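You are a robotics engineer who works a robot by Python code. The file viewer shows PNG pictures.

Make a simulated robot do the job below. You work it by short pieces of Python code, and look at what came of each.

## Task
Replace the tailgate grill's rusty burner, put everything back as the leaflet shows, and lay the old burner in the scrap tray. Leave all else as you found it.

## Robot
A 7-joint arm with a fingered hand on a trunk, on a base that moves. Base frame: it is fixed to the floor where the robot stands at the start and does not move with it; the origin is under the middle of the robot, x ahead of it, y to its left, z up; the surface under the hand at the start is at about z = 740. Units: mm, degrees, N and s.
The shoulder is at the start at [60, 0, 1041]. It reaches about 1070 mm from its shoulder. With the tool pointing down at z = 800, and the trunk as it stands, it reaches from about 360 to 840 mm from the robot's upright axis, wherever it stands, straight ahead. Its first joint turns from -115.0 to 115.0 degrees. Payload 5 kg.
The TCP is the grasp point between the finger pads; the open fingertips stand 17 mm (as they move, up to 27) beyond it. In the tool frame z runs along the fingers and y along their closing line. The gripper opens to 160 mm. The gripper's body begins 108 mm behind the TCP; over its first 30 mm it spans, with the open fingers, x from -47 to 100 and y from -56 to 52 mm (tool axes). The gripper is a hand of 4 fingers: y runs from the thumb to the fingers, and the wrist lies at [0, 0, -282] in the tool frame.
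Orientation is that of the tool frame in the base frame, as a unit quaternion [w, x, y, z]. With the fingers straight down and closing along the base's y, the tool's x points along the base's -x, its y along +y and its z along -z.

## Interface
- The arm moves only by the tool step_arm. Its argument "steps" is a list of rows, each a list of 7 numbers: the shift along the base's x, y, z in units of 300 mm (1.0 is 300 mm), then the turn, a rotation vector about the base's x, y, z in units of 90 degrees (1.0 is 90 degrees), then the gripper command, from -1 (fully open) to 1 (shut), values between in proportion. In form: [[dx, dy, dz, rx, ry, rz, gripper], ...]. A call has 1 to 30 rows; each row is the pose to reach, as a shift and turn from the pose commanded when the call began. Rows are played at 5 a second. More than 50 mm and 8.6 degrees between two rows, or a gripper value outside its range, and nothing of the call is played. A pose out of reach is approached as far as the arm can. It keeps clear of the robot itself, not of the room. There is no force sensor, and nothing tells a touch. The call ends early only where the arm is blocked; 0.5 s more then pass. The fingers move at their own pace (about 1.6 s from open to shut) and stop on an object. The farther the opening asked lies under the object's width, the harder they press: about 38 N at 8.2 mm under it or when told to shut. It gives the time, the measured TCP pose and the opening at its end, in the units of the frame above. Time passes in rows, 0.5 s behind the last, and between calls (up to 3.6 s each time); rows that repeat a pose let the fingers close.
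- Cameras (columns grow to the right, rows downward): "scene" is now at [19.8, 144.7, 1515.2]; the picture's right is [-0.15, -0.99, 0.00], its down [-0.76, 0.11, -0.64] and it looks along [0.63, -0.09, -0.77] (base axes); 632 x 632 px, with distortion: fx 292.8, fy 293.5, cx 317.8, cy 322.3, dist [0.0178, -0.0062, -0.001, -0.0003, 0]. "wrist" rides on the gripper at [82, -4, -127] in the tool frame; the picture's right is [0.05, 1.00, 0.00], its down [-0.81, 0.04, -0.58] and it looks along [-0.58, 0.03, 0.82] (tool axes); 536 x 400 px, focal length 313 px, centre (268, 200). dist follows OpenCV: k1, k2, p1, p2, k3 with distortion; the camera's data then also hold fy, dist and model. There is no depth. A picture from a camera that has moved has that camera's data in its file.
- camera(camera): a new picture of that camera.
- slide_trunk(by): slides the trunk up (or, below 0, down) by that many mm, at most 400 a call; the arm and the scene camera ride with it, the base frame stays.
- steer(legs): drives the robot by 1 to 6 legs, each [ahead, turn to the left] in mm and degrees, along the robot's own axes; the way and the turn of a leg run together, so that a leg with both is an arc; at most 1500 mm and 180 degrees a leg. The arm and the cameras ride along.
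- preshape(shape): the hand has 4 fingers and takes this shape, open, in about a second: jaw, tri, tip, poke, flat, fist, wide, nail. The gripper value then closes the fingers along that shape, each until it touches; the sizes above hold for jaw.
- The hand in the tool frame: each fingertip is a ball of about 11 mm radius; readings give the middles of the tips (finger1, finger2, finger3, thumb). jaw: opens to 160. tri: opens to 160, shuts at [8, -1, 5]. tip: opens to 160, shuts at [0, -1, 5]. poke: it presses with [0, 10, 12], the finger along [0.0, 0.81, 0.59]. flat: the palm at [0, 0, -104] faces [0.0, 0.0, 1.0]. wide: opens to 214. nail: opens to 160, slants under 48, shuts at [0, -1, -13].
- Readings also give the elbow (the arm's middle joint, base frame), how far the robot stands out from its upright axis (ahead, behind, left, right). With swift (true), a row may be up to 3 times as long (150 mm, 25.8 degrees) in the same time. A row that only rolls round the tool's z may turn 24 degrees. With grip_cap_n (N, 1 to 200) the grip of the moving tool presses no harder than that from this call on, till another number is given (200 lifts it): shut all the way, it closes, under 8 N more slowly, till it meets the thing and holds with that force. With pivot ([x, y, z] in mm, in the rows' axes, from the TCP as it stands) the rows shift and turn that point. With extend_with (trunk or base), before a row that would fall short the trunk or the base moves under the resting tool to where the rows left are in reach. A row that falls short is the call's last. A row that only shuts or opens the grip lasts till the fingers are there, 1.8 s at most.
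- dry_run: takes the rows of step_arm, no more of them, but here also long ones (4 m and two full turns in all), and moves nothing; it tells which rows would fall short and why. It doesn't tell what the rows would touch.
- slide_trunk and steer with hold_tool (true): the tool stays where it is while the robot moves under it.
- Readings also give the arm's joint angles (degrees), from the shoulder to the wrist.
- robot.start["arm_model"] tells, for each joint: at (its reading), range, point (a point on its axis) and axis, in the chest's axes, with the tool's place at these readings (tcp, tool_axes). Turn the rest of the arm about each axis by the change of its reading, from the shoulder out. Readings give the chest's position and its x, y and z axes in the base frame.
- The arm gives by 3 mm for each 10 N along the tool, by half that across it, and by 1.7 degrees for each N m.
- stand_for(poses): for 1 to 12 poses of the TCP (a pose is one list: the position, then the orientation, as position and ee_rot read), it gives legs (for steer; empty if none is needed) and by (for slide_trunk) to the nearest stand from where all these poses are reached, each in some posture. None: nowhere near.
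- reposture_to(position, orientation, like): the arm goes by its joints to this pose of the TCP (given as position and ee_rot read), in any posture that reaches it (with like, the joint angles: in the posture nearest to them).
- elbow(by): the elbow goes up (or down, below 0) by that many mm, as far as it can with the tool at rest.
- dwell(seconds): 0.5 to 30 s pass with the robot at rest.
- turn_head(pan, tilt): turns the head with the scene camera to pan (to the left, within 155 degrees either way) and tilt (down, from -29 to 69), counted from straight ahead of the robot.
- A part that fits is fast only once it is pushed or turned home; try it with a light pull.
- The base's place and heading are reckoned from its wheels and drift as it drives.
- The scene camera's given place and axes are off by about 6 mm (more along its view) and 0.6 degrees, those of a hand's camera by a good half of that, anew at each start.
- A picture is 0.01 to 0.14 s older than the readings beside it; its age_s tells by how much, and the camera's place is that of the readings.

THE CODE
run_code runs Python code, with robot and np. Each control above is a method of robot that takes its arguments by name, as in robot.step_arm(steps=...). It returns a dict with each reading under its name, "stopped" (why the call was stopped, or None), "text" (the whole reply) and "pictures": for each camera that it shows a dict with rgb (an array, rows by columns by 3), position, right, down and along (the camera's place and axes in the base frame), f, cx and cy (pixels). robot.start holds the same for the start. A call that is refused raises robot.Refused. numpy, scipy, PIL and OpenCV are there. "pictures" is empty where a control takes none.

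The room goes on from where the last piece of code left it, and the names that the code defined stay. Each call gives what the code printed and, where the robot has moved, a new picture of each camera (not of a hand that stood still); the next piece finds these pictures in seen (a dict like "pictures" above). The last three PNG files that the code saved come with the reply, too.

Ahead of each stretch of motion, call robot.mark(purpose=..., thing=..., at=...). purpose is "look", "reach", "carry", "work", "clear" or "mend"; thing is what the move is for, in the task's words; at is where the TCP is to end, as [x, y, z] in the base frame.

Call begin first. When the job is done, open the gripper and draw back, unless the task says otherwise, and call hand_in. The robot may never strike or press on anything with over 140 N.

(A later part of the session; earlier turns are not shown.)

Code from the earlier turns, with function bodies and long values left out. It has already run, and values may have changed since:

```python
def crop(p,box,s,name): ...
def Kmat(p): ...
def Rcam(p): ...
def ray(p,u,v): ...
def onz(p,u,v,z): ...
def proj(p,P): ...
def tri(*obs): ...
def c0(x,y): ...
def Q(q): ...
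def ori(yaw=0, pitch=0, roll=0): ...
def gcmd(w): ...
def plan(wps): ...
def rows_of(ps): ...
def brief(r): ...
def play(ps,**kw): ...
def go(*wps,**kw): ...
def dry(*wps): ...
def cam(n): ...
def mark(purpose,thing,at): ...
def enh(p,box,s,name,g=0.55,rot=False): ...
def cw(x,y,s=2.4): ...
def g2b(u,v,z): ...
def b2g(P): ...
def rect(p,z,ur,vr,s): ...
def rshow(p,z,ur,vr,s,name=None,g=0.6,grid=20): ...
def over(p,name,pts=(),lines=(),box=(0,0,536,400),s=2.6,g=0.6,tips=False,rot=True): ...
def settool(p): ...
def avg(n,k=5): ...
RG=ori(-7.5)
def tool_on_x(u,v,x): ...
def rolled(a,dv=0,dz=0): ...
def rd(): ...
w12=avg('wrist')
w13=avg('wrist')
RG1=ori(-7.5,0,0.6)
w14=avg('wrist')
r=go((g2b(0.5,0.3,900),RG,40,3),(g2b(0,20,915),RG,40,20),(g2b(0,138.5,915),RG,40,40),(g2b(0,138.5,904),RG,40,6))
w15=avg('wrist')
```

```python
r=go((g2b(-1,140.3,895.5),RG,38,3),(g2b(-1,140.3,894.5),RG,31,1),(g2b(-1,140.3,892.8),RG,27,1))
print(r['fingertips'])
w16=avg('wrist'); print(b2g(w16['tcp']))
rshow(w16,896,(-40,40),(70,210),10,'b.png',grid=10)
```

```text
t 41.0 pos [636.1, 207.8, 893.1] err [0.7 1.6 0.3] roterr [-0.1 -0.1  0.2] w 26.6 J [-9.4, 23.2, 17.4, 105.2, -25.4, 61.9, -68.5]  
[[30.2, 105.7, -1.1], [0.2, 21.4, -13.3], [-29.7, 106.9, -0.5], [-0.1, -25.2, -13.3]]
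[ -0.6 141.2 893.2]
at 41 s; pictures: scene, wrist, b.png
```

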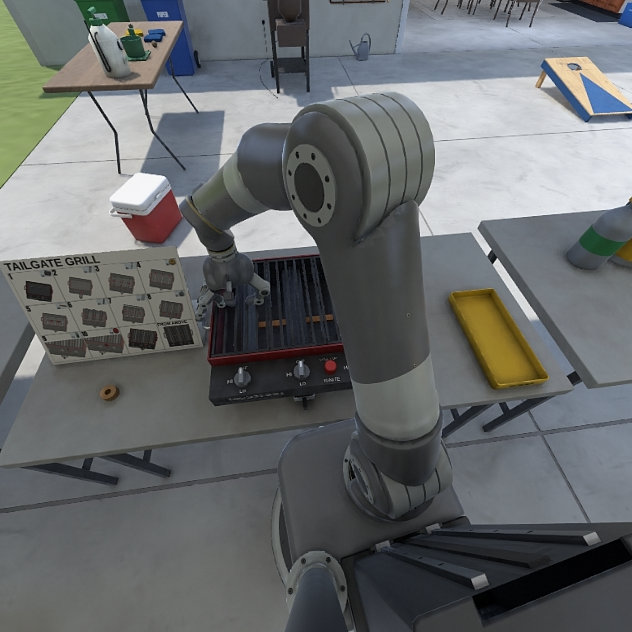

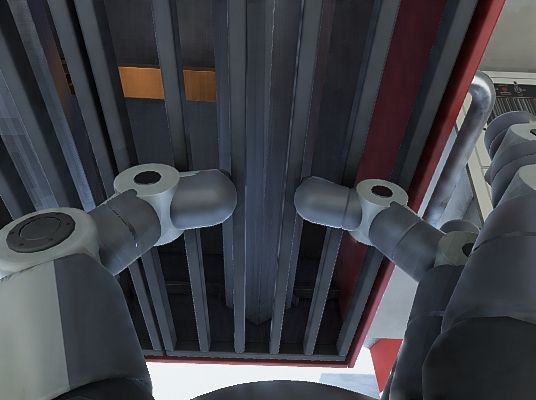

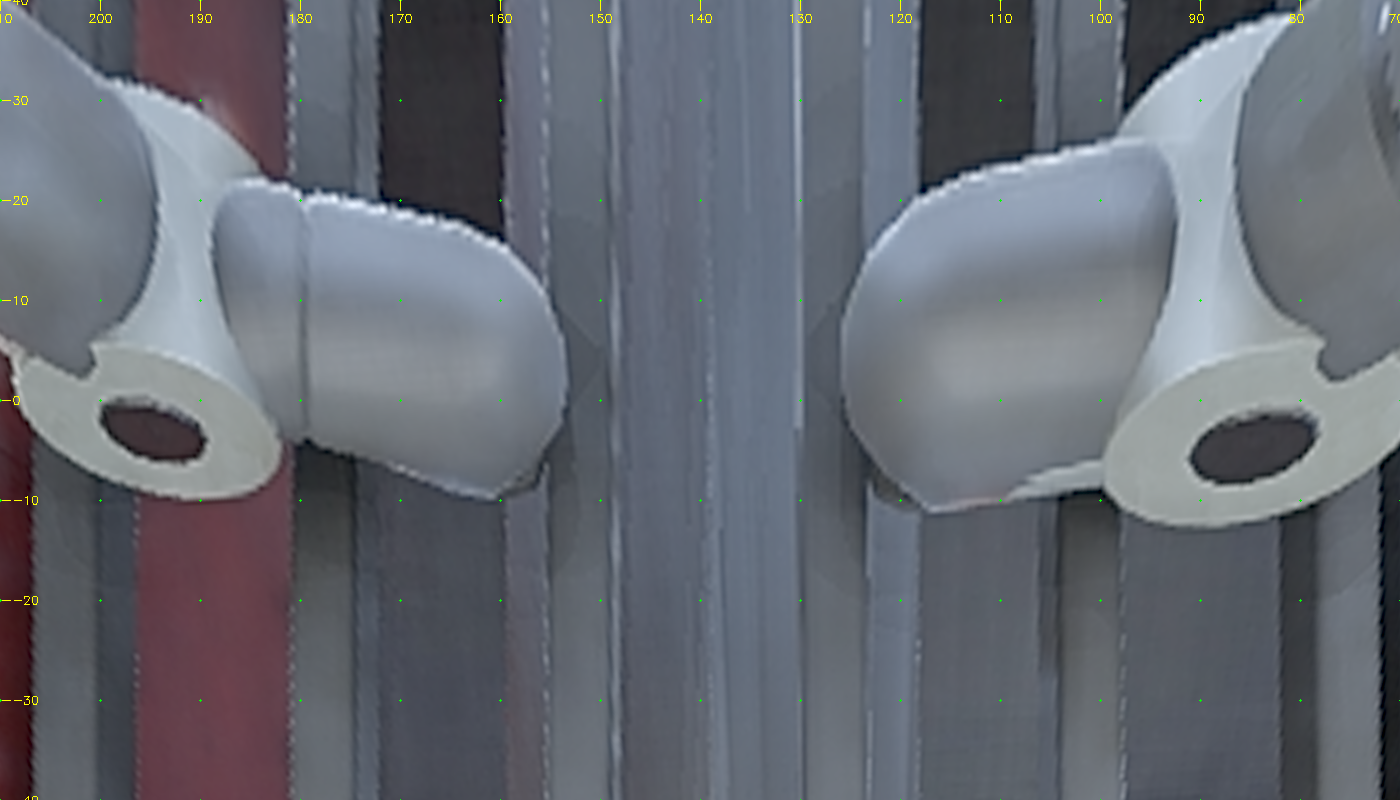

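```python
r=go((g2b(-1,140.3,891.8),RG,27,1.2),(None,None,27),(None,None,0),(None,None,0),(None,None,0),(None,None,0))
print(r['fingertips'])
w17=avg('wrist'); print(b2g(w17['tcp']))
rshow(w17,896,(-40,40),(70,210),10,'a.png',grid=10)
mark('carry','left grate',g2b(-1,140.3,915))
r=go((g2b(-1,140.3,899),RG,0,1.5))
print(r['fingertips'])
w18=avg('wrist'); print(b2g(w18['tcp']))
over(w18,'b.png',box=(60,0,480,400),s=3)
```

```text
t 42.7 pos [636.1, 207.6, 892.8] err [0.7 1.4 1. ] roterr [-0.2 -0.1  0.2] w 24.7 J [-9.5, 23.2, 17.4, 105.2, -25.5, 61.9, -68.4]  
[[30.1, 114.9, -6.1], [-0.1, 22.4, -11.5], [-30.2, 119.9, -10.5], [-0.1, -25.2, -13.3]]
[ -0.4 142.1 893. ]
t 44.2 pos [636.2, 208.1, 895.0] err [ 0.8  1.9 -4. ] roterr [-0.1  0.1  0.2] w 20.3 J [-9.3, 23.0, 17.5, 105.1, -25.3, 62.3, -68.8]  
[[29.0, 109.0, -2.5], [0.1, 22.0, -9.9], [-29.5, 108.1, -3.1], [-0.5, -24.7, -12.7]]
[ -0.4 142.3 895.9]
at 44 s; pictures: scene, wrist, a.png, b.png
```

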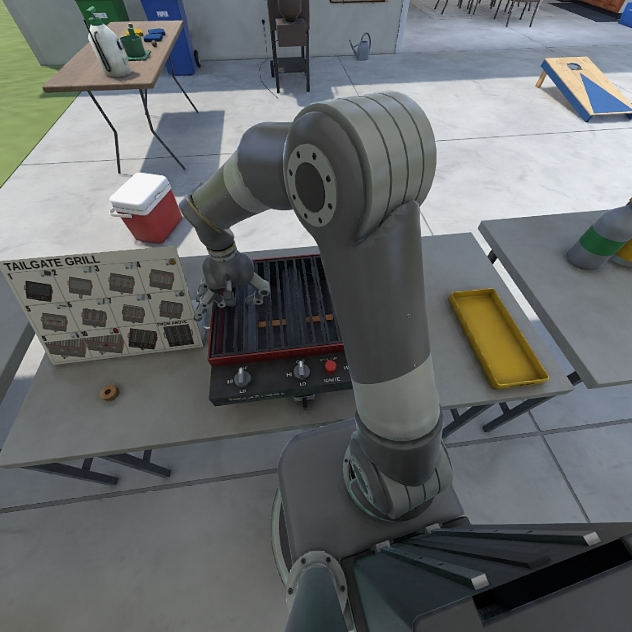

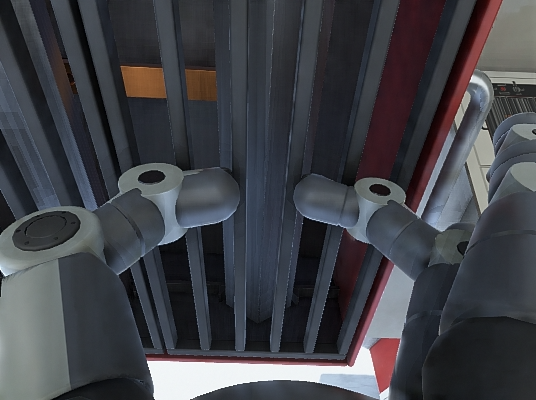

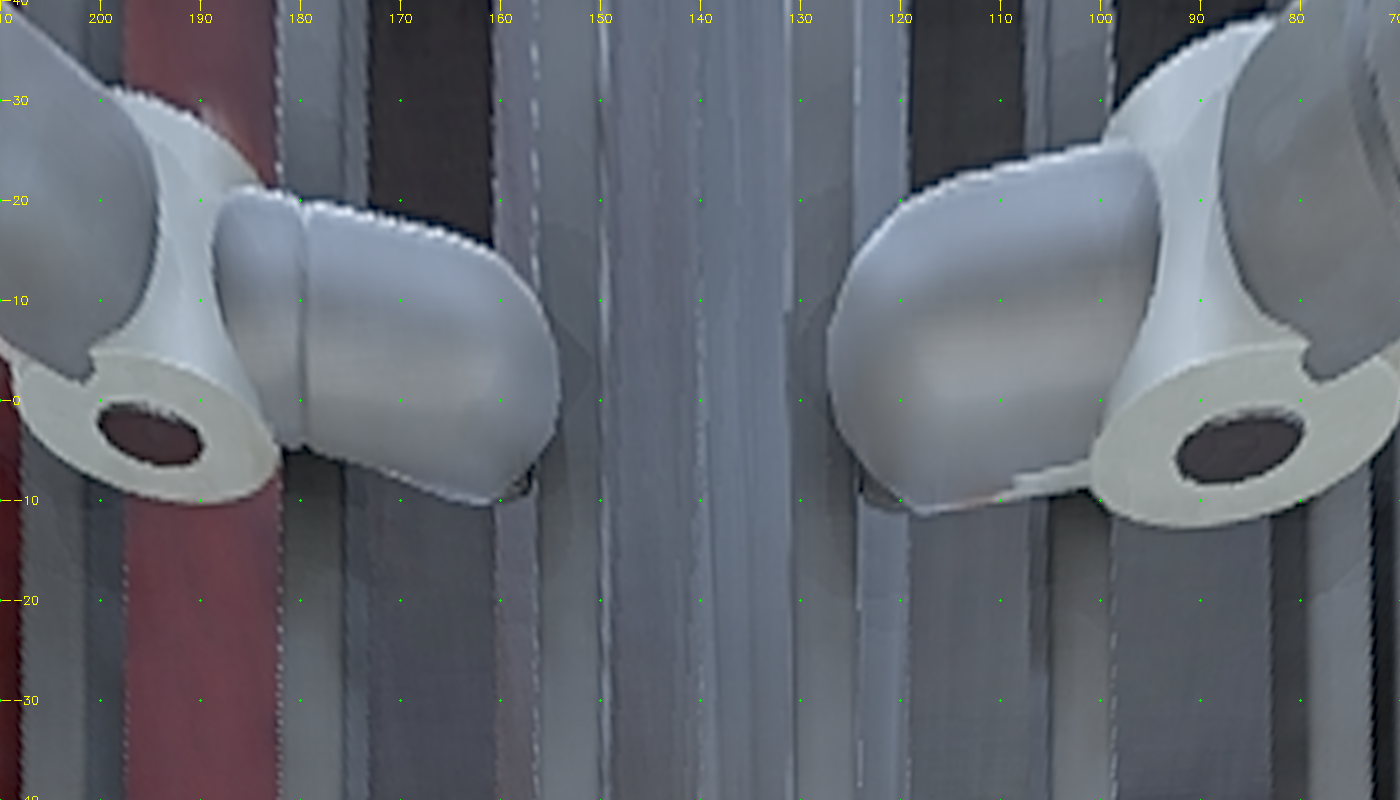

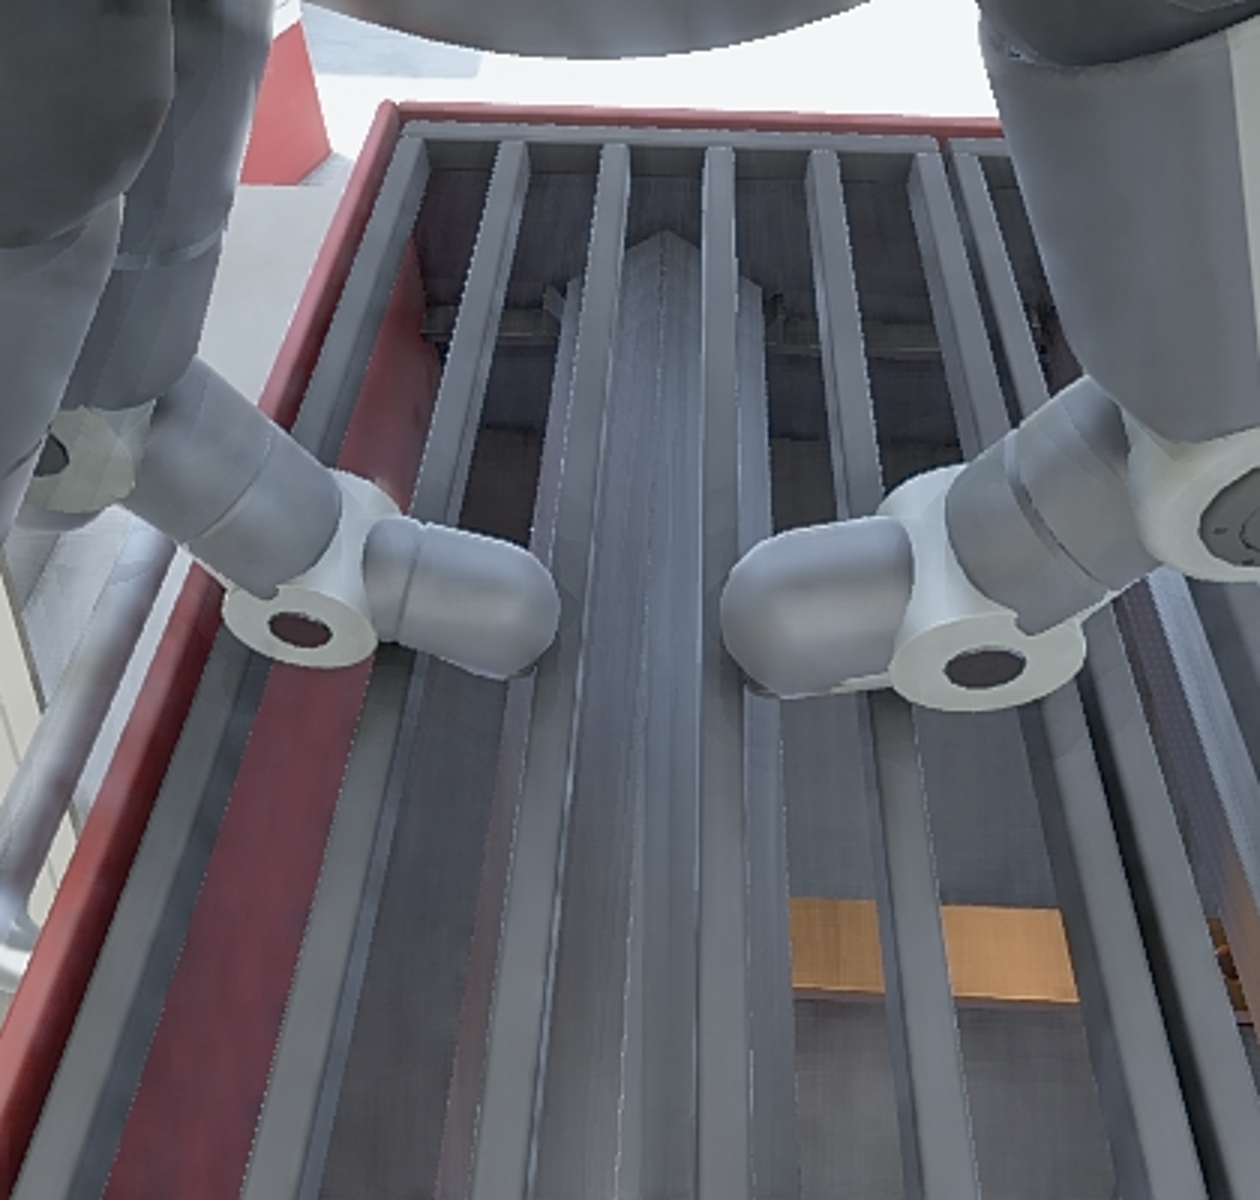

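```python
r=go((g2b(-1,139.5,906),RG,0,2.5),(g2b(-1,139.5,920),RG,0,5))
print(r['fingertips'])
w19=avg('wrist',2); print(b2g(w19['tcp']))
over(w19,'b.png',box=(60,0,480,400),s=3)
```

```text
t 45.9 pos [634.7, 207.5, 918.0] err [-0.6  2.  -2. ] roterr [-0.1  0.1  0.2] w 17.7 J [-8.9, 21.1, 17.8, 104.1, -25.5, 65.7, -70.7]  
[[29.7, 99.8, 3.1], [0.1, 22.0, -9.9], [-30.2, 99.4, 2.1], [0.2, -25.0, -11.5]]
[ -0.7 140.5 918.9]
at 46 s; pictures: scene, wrist, b.png
```

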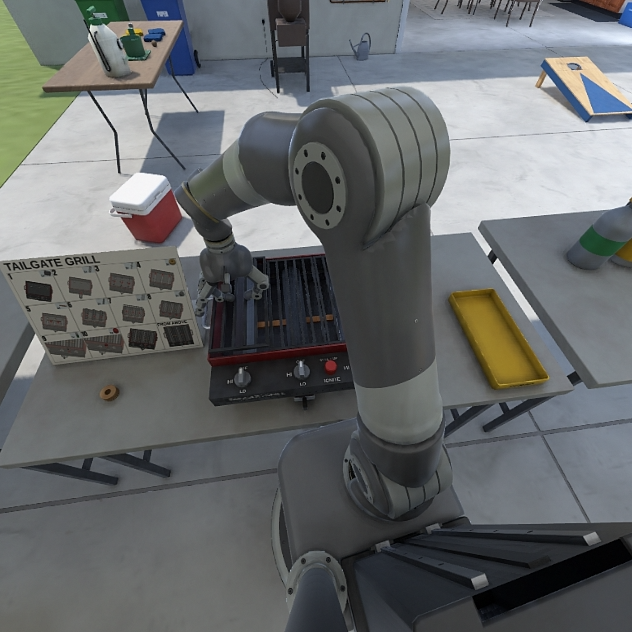

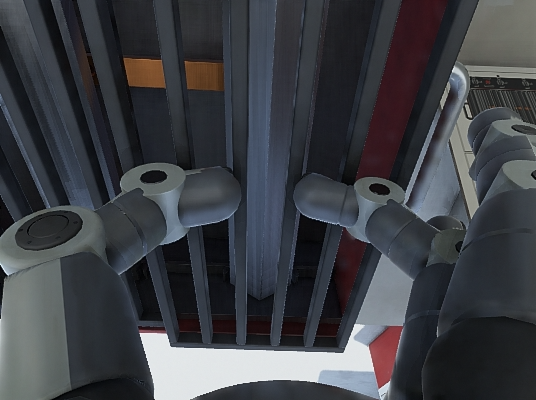

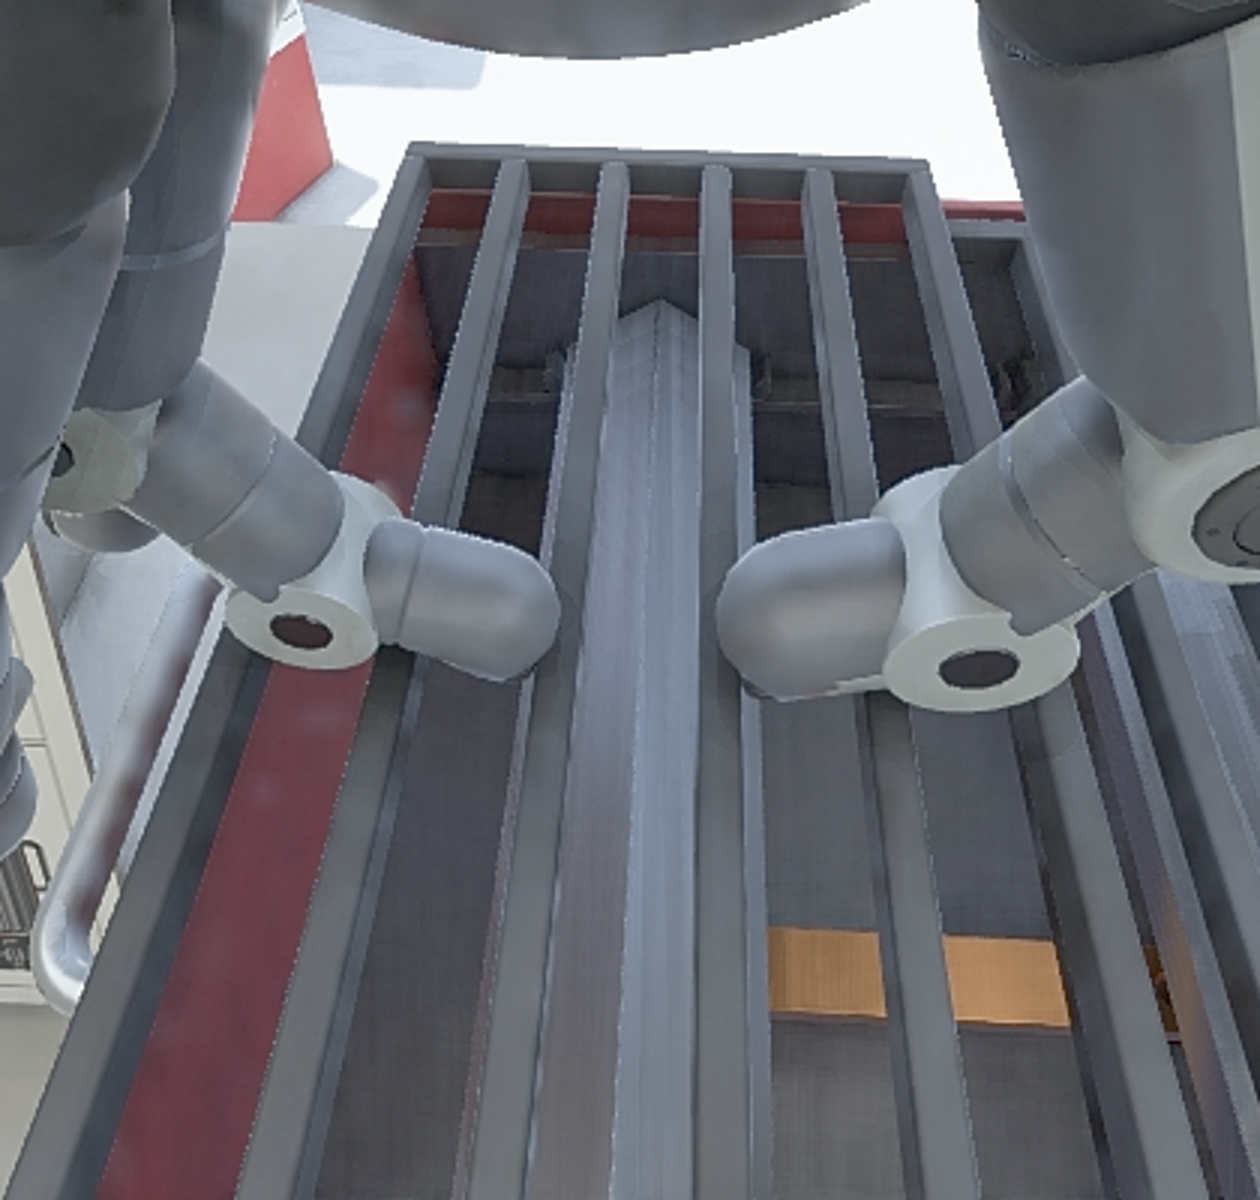

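```python
def RY(a,p=0,r=0): return ori(-7.5+a,p,r)
mark('carry','left grate',g2b(-245,390,748))
r=go((g2b(-5,140,935),RY(0),0,10),(g2b(-30,142,938),RY(3),0,25),(g2b(-120,170,938),RY(22),0,32,6),(g2b(-215,300,938),RY(65),0,32,7),(g2b(-245,390,920),RY(90),0,28,7),(g2b(-245,395,810),RY(90),0,25))
print(r['fingertips'])
w20=avg('wrist',2); s20=avg('scene',2); print(b2g(w20['tcp']))
rshow(w20,742,(-340,-80),(300,620),4,'b.png',grid=20)
```

```text
t 51.9 pos [425.3, 493.6, 809.4] err [-1.5  3.  -0.6] roterr [-0.1 -0.1 -0. ] w 16.8 J [-35.2, 39.4, 35.2, 100.2, -44.2, 57.9, -104.6]  
[[30.1, 94.5, 4.5], [0.1, 23.5, -9.5], [-29.6, 96.1, 3.9], [-0.4, -24.7, -12.6]]
[-246.1  395.   809.3]
at 52 s; pictures: scene, wrist, b.png
```

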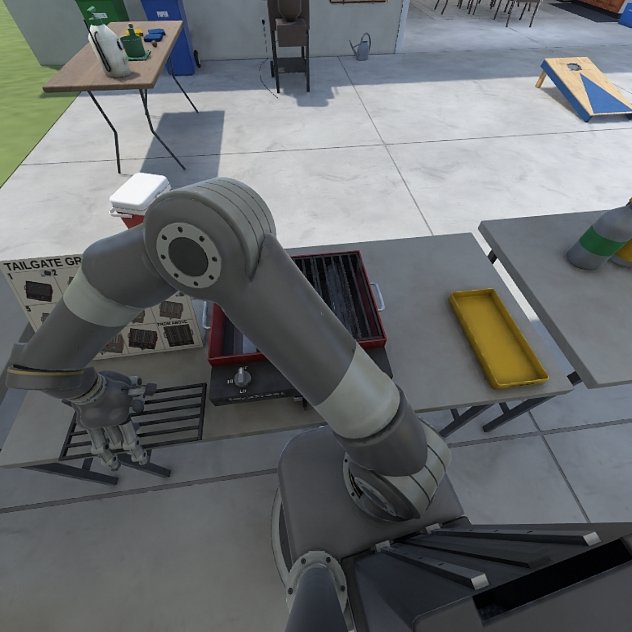

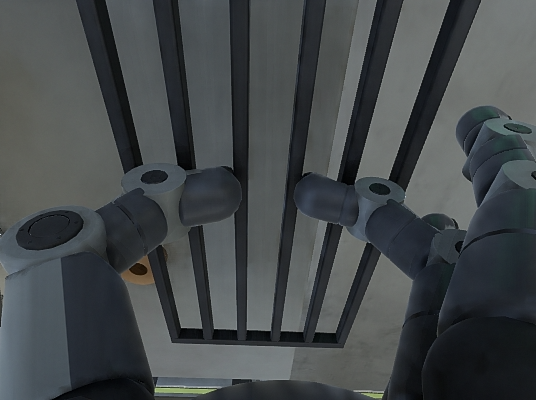

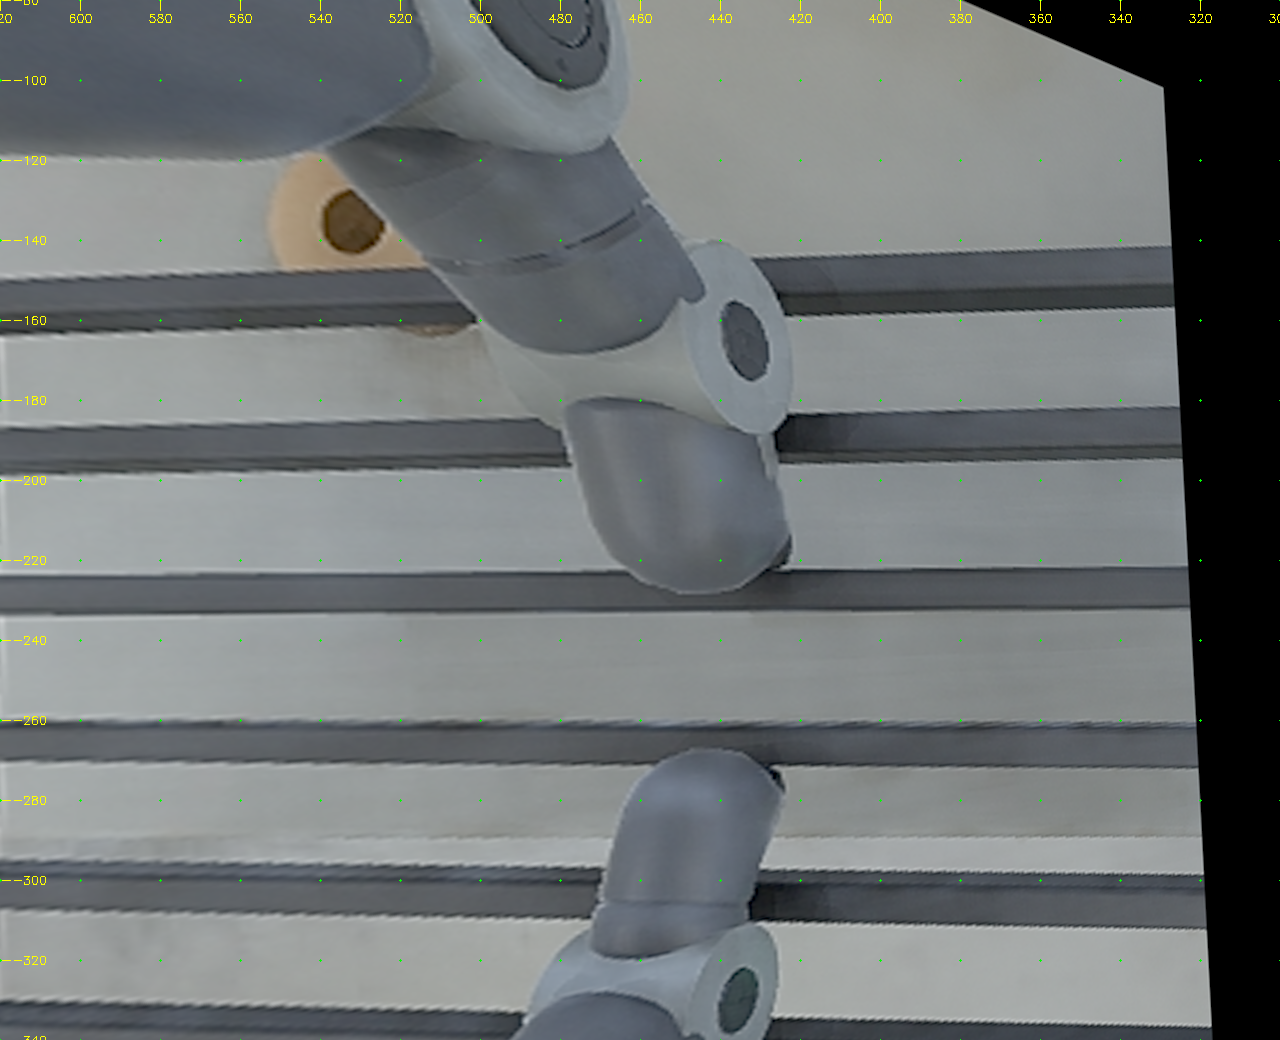

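```python
r=go((g2b(-242,395,756),RY(90),0,20),(g2b(-242,395,745.5),RY(90),0,4))
print(r['fingertips'])
w21=avg('wrist',2); print(b2g(w21['tcp']))
rshow(w21,748,(-340,-140),(330,570),5,'a.png',grid=10)
```

```text
t 53.2 pos [430.3, 492.2, 749.2] err [0.6 2.  3.7] roterr [ 0.2 -0.3  0. ] w 16.8 J [-37.0, 45.2, 32.1, 100.5, -46.5, 51.1, -100.0]  
[[30.1, 94.5, 4.5], [0.0, 23.0, -10.0], [-29.6, 96.1, 3.9], [-0.4, -24.7, -12.6]]
[-242.9  394.9  749.9]
at 53 s; pictures: scene, wrist, a.png
```

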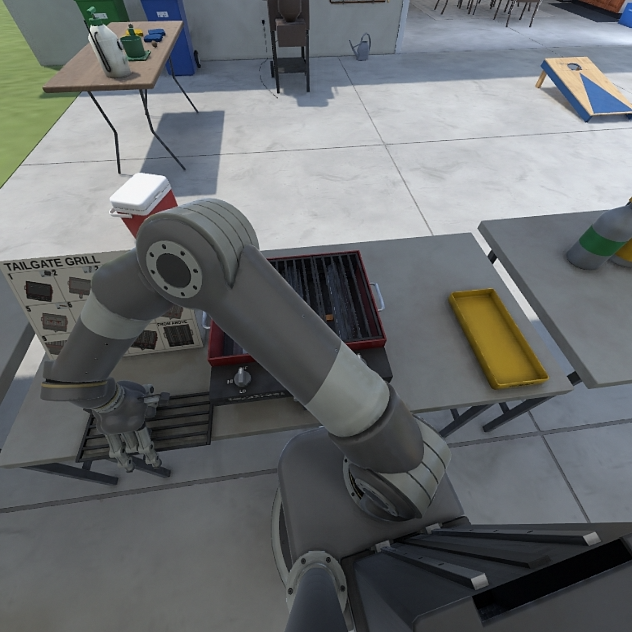

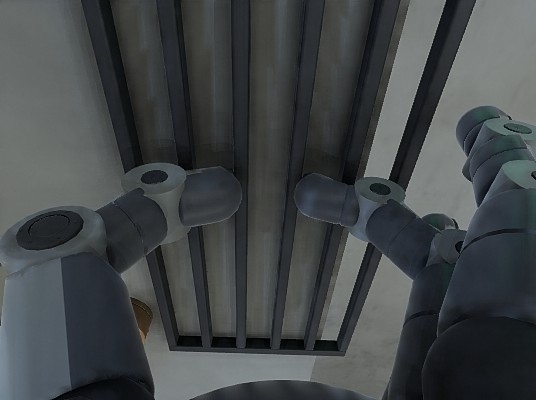

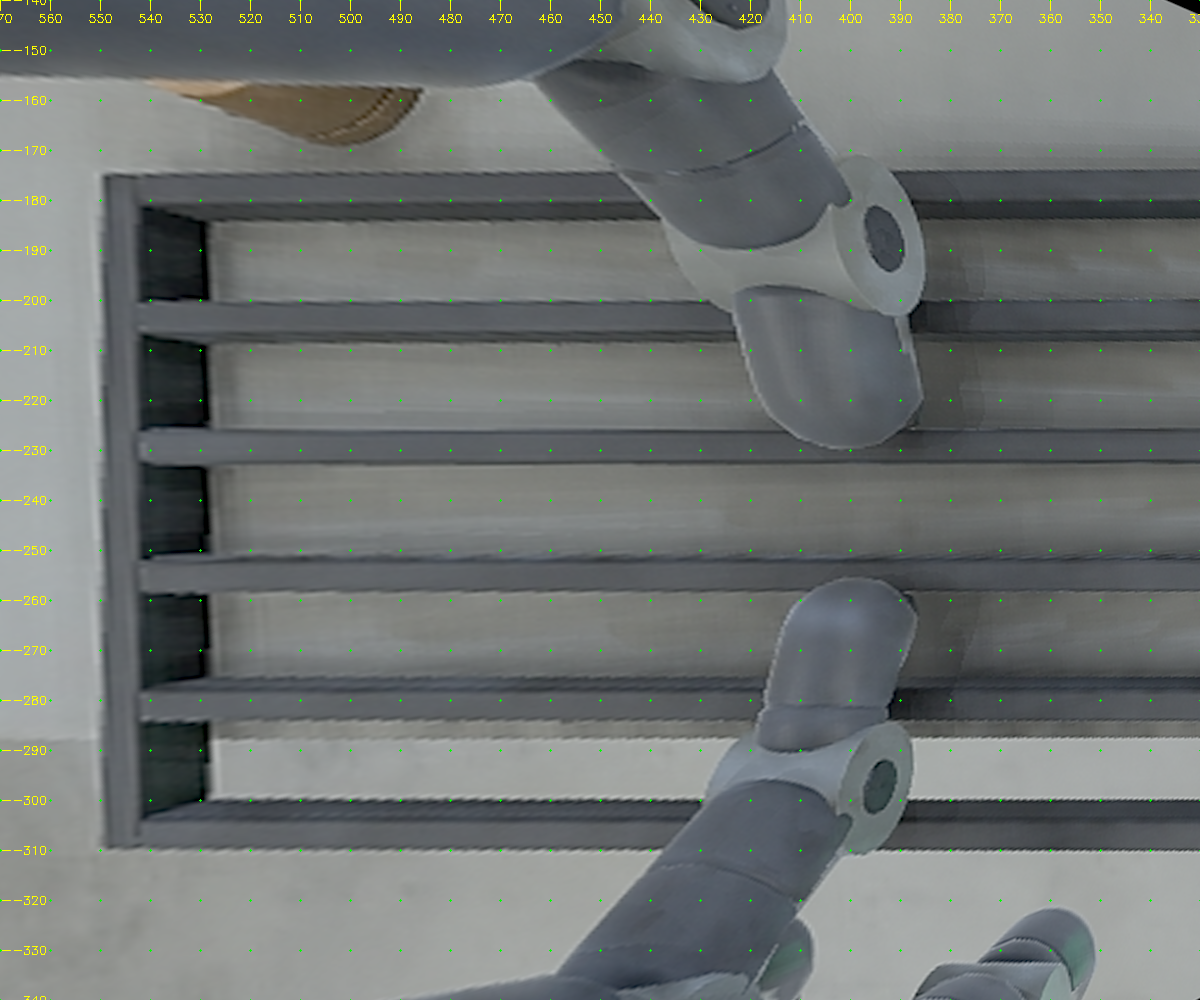

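```python
mark('clear','left grate',g2b(-242,395,800))
r=go((g2b(-242,395,749),RY(90),36,4),(None,None,36),(g2b(-242,395,765),RY(90),38,10))
mark('reach','middle grate',g2b(0,0,893))
r=go((g2b(-238,385,850),RY(85),40,45),(g2b(-200,300,935),RY(65),40,48),(g2b(-60,90,950),RY(0),40,48))
w22=avg('wrist'); print(b2g(w22['tcp']))
r=go((g2b(-1,0,915),RG,40,40),(g2b(-1,0,904),RG,40,6))
print(r['fingertips'])
w23=avg('wrist'); print(b2g(w23['tcp']))
over(w22,'a.png',s=2.6,g=0.55)
rshow(w23,896,(-50,170),(-95,95),6,'b.png',grid=10)
```

```text
t 54.6 pos [429.3, 491.6, 766.3] err [-0.4  1.4  1.3] roterr [ 0.1 -0.1 -0. ] w 37.7 J [-36.4, 43.6, 33.0, 100.4, -45.9, 53.0, -101.4]  
t 57.9 pos [569.2, 164.9, 950.9] err [-1.2  0.8  0.9] roterr [-0.1  0.2  0. ] w 39.0 J [-3.7, 8.7, 19.7, 115.5, -21.6, 66.2, -75.5]  
[-60.6  91.1 951. ]
t 59.8 pos [616.9, 68.4, 905.2] err [-0.2  1.3  1.2] roterr [-0.3  0.3  0.2] w 39.0 J [4.2, 14.8, 14.5, 114.9, -21.0, 59.7, -85.7]  
[[30.3, 124.1, -13.7], [-1.5, 31.5, -10.6], [-29.6, 124.2, -14.9], [-0.5, -31.8, -13.6]]
[  0.3  -0.1 906.1]
at 60 s; pictures: scene, wrist, a.png, b.png
```

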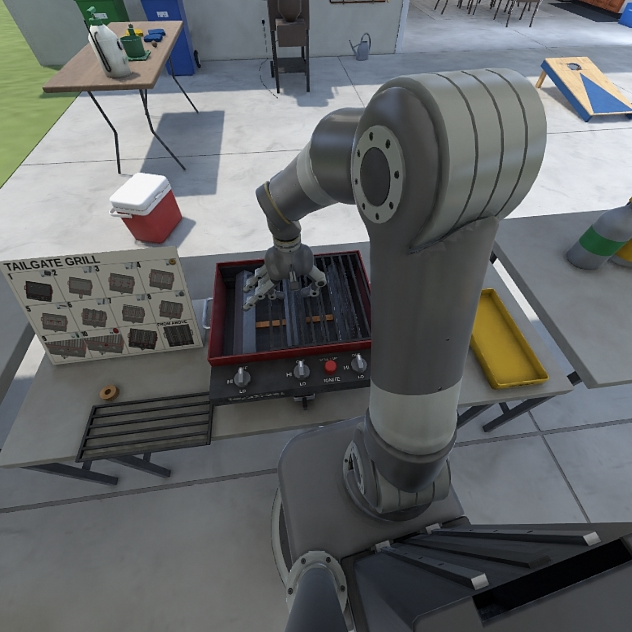

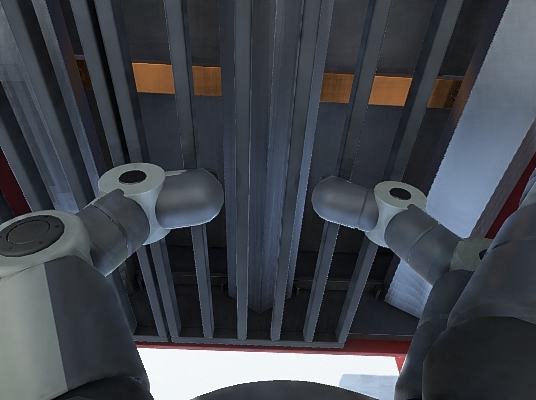

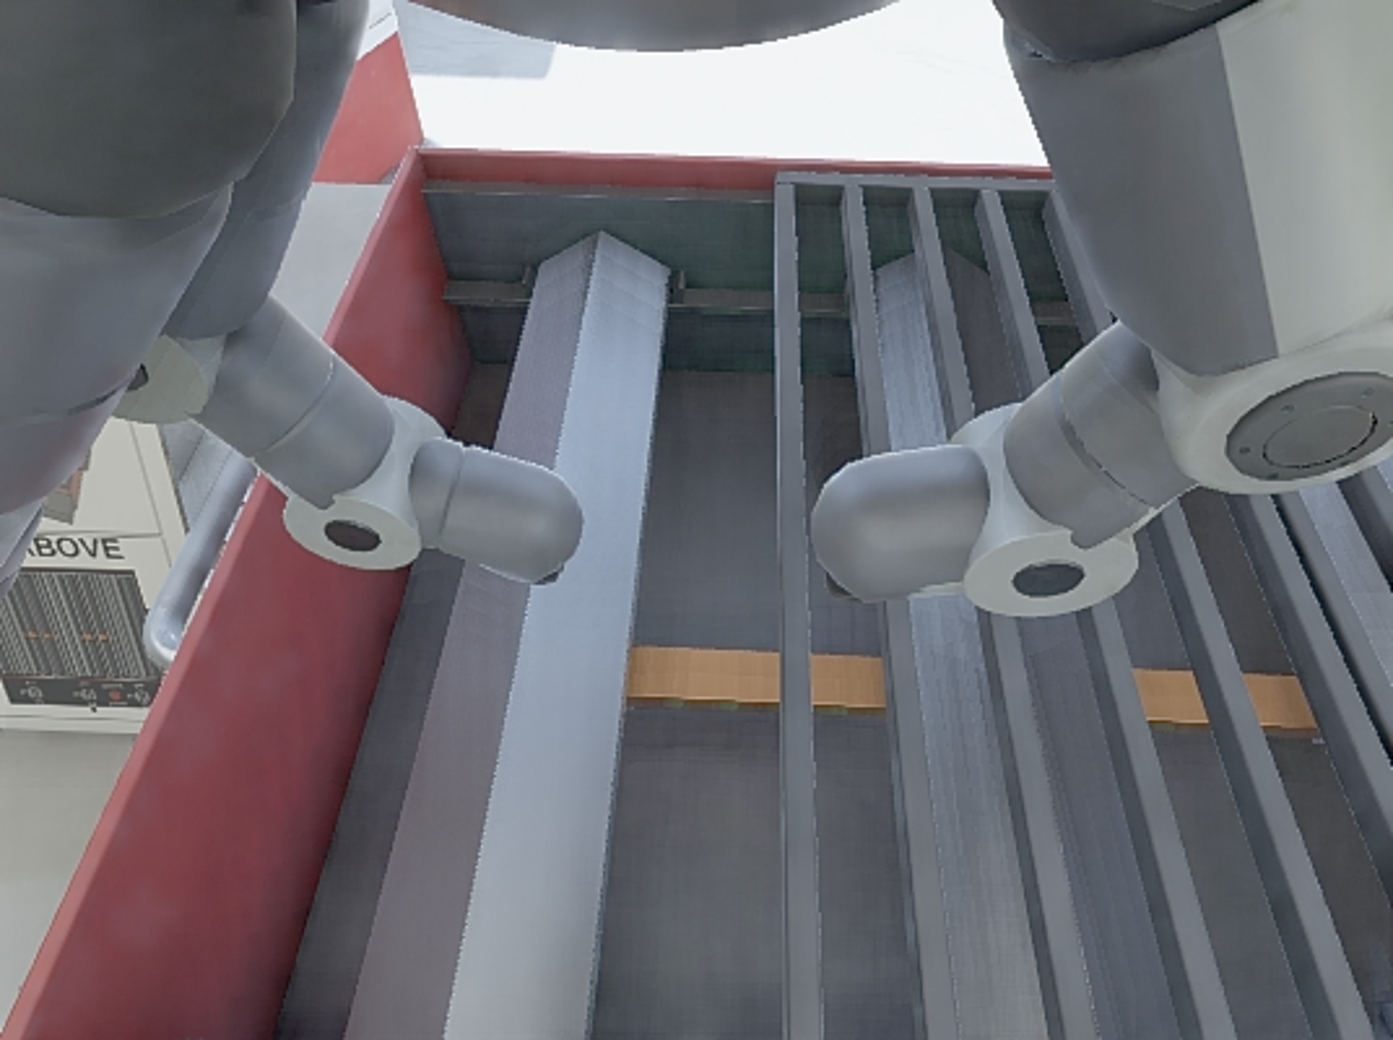

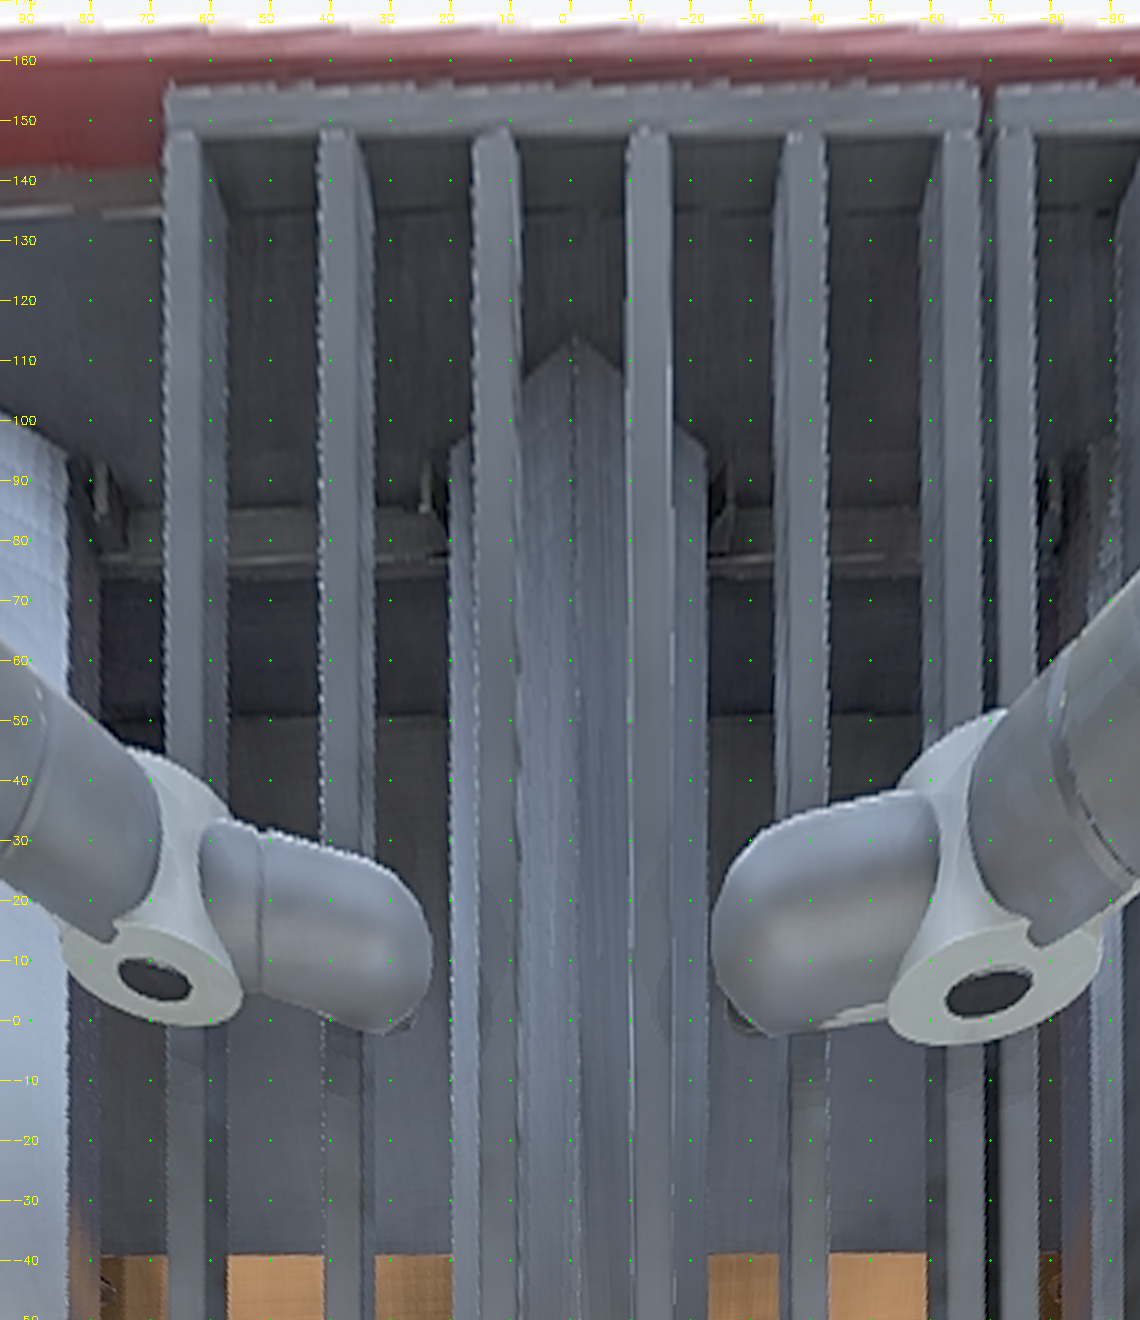

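```python
def nailpick(u,v,top,R,dz=0,name='a.png'):
    r=go((g2b(u,v,top-0.5-dz),R,38,3),(g2b(u,v,top-1.5-dz),R,31,1),(g2b(u,v,top-3-dz),R,27,1),(g2b(u,v,top-4.2-dz),R,27,1.3))
    print(r['fingertips'])
    p=avg('wrist',2); print(b2g(p['tcp'])); over(p,name,box=(150,130,390,250),s=5.5,g=0.6); return p
def squeeze(n=6):
    r=go(*[(None,None,0)]*n); print(r['fingertips']); return r
w24=nailpick(0,-0.3,896,RG,0.8)
```

```text
t 62.1 pos [618.0, 69.8, 892.8] err [-0.1  3.1  1.8] roterr [-0.3  0.1  0.2] w 25.7 J [3.9, 16.0, 14.4, 115.5, -20.9, 57.7, -84.5]  
[[29.9, 108.1, -2.7], [-0.6, 21.5, -12.0], [-30.1, 111.9, -4.4], [0.1, -26.2, -13.8]]
[  0.    0.7 893.8]
at 62 s; pictures: scene, wrist, a.png
```

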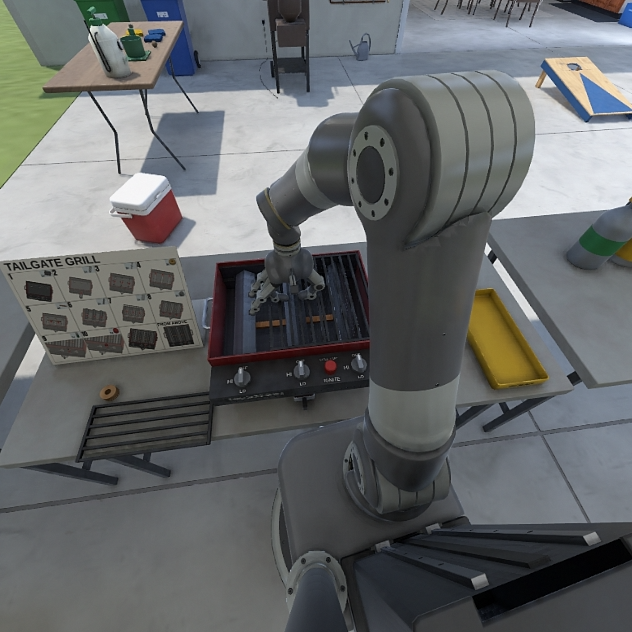

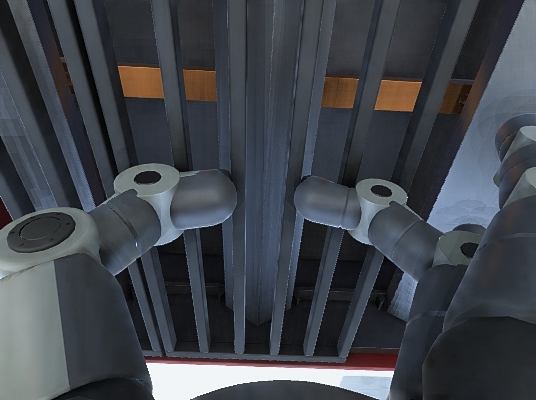

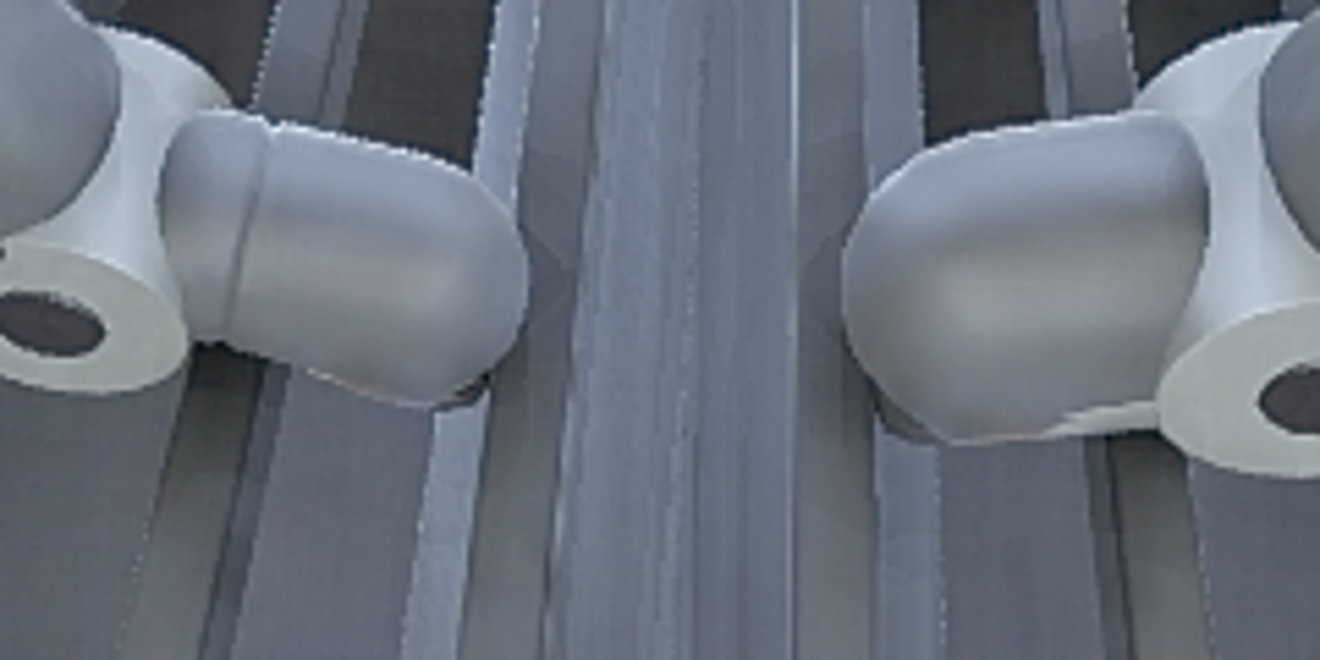

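```python
squeeze(6)
mark('carry','middle grate',g2b(-242,395,757))
r=go((g2b(0,-0.3,899),RG,0,1.6),(g2b(0,0.5,906),RG,0,2.5),(g2b(0,2,920),RG,0,5))
print(r['fingertips'])
w25=avg('wrist',2); print(b2g(w25['tcp']))
```

```text
t 63.7 pos [618.0, 69.7, 893.2] err [-0.1  3.   2.2] roterr [-0.3  0.1  0. ] w 23.4 J [3.9, 16.0, 14.4, 115.4, -21.1, 57.8, -84.3]  
[[29.8, 95.2, 4.1], [-0.6, 21.5, -12.0], [-30.1, 98.2, 4.5], [0.1, -26.2, -13.8]]
t 66.2 pos [618.0, 70.6, 919.2] err [-0.4  1.6 -0.8] roterr [-0.3  0.4  0.2] w 18.8 J [4.1, 13.8, 14.7, 113.9, -21.3, 62.1, -86.5]  
[[29.8, 95.2, 4.1], [-0.3, 21.2, -10.8], [-30.1, 98.2, 4.5], [-0.5, -25.5, -12.4]]
[  0.2   3.5 918.1]
at 66 s; pictures: scene, wrist
```

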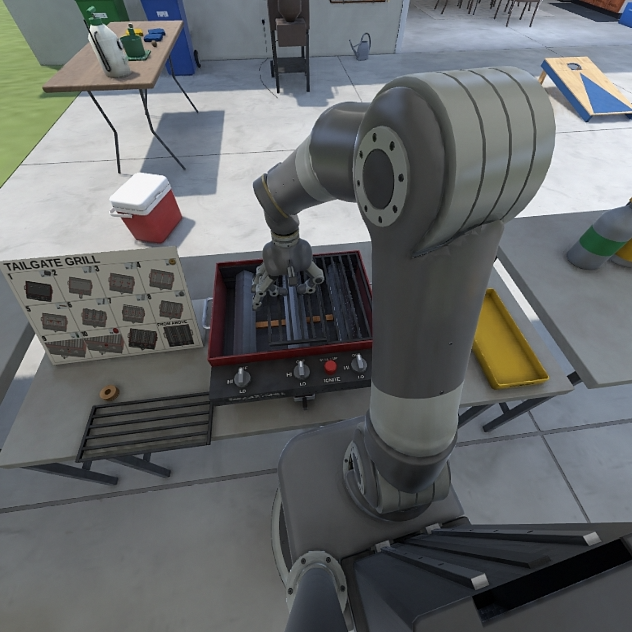

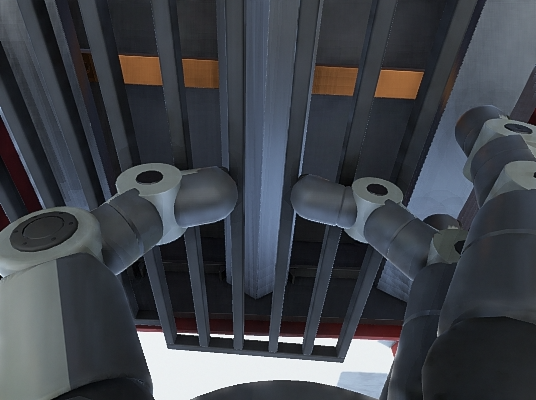

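```python
r=go((g2b(-5,8,938),RY(0),0,12),(g2b(-40,50,940),RY(4),0,30),(g2b(-125,165,940),RY(24),0,36,6),(g2b(-215,300,938),RY(65),0,34,7),(g2b(-242,390,915),RY(90),0,28,7),(g2b(-241,395,775),RY(90),0,30),(g2b(-241,395,755),RY(90),0,5))
print(r['fingertips'])
w26=avg('wrist',2); print(b2g(w26['tcp']))
rshow(w26,756.3,(-340,-140),(330,570),5,'a.png',grid=10)
```

```text
t 72.2 pos [432.1, 493.3, 757.4] err [1.4 3.2 2.4] roterr [-0.1 -0.2 -0.2] w 18.1 J [-36.3, 44.7, 33.1, 99.9, -47.0, 52.8, -100.5]  
[[29.8, 95.2, 4.1], [0.4, 22.6, -10.4], [-30.1, 98.2, 4.5], [0.0, -25.9, -13.2]]
[-239.6  397.9  756.8]
at 72 s; pictures: scene, wrist, a.png
```

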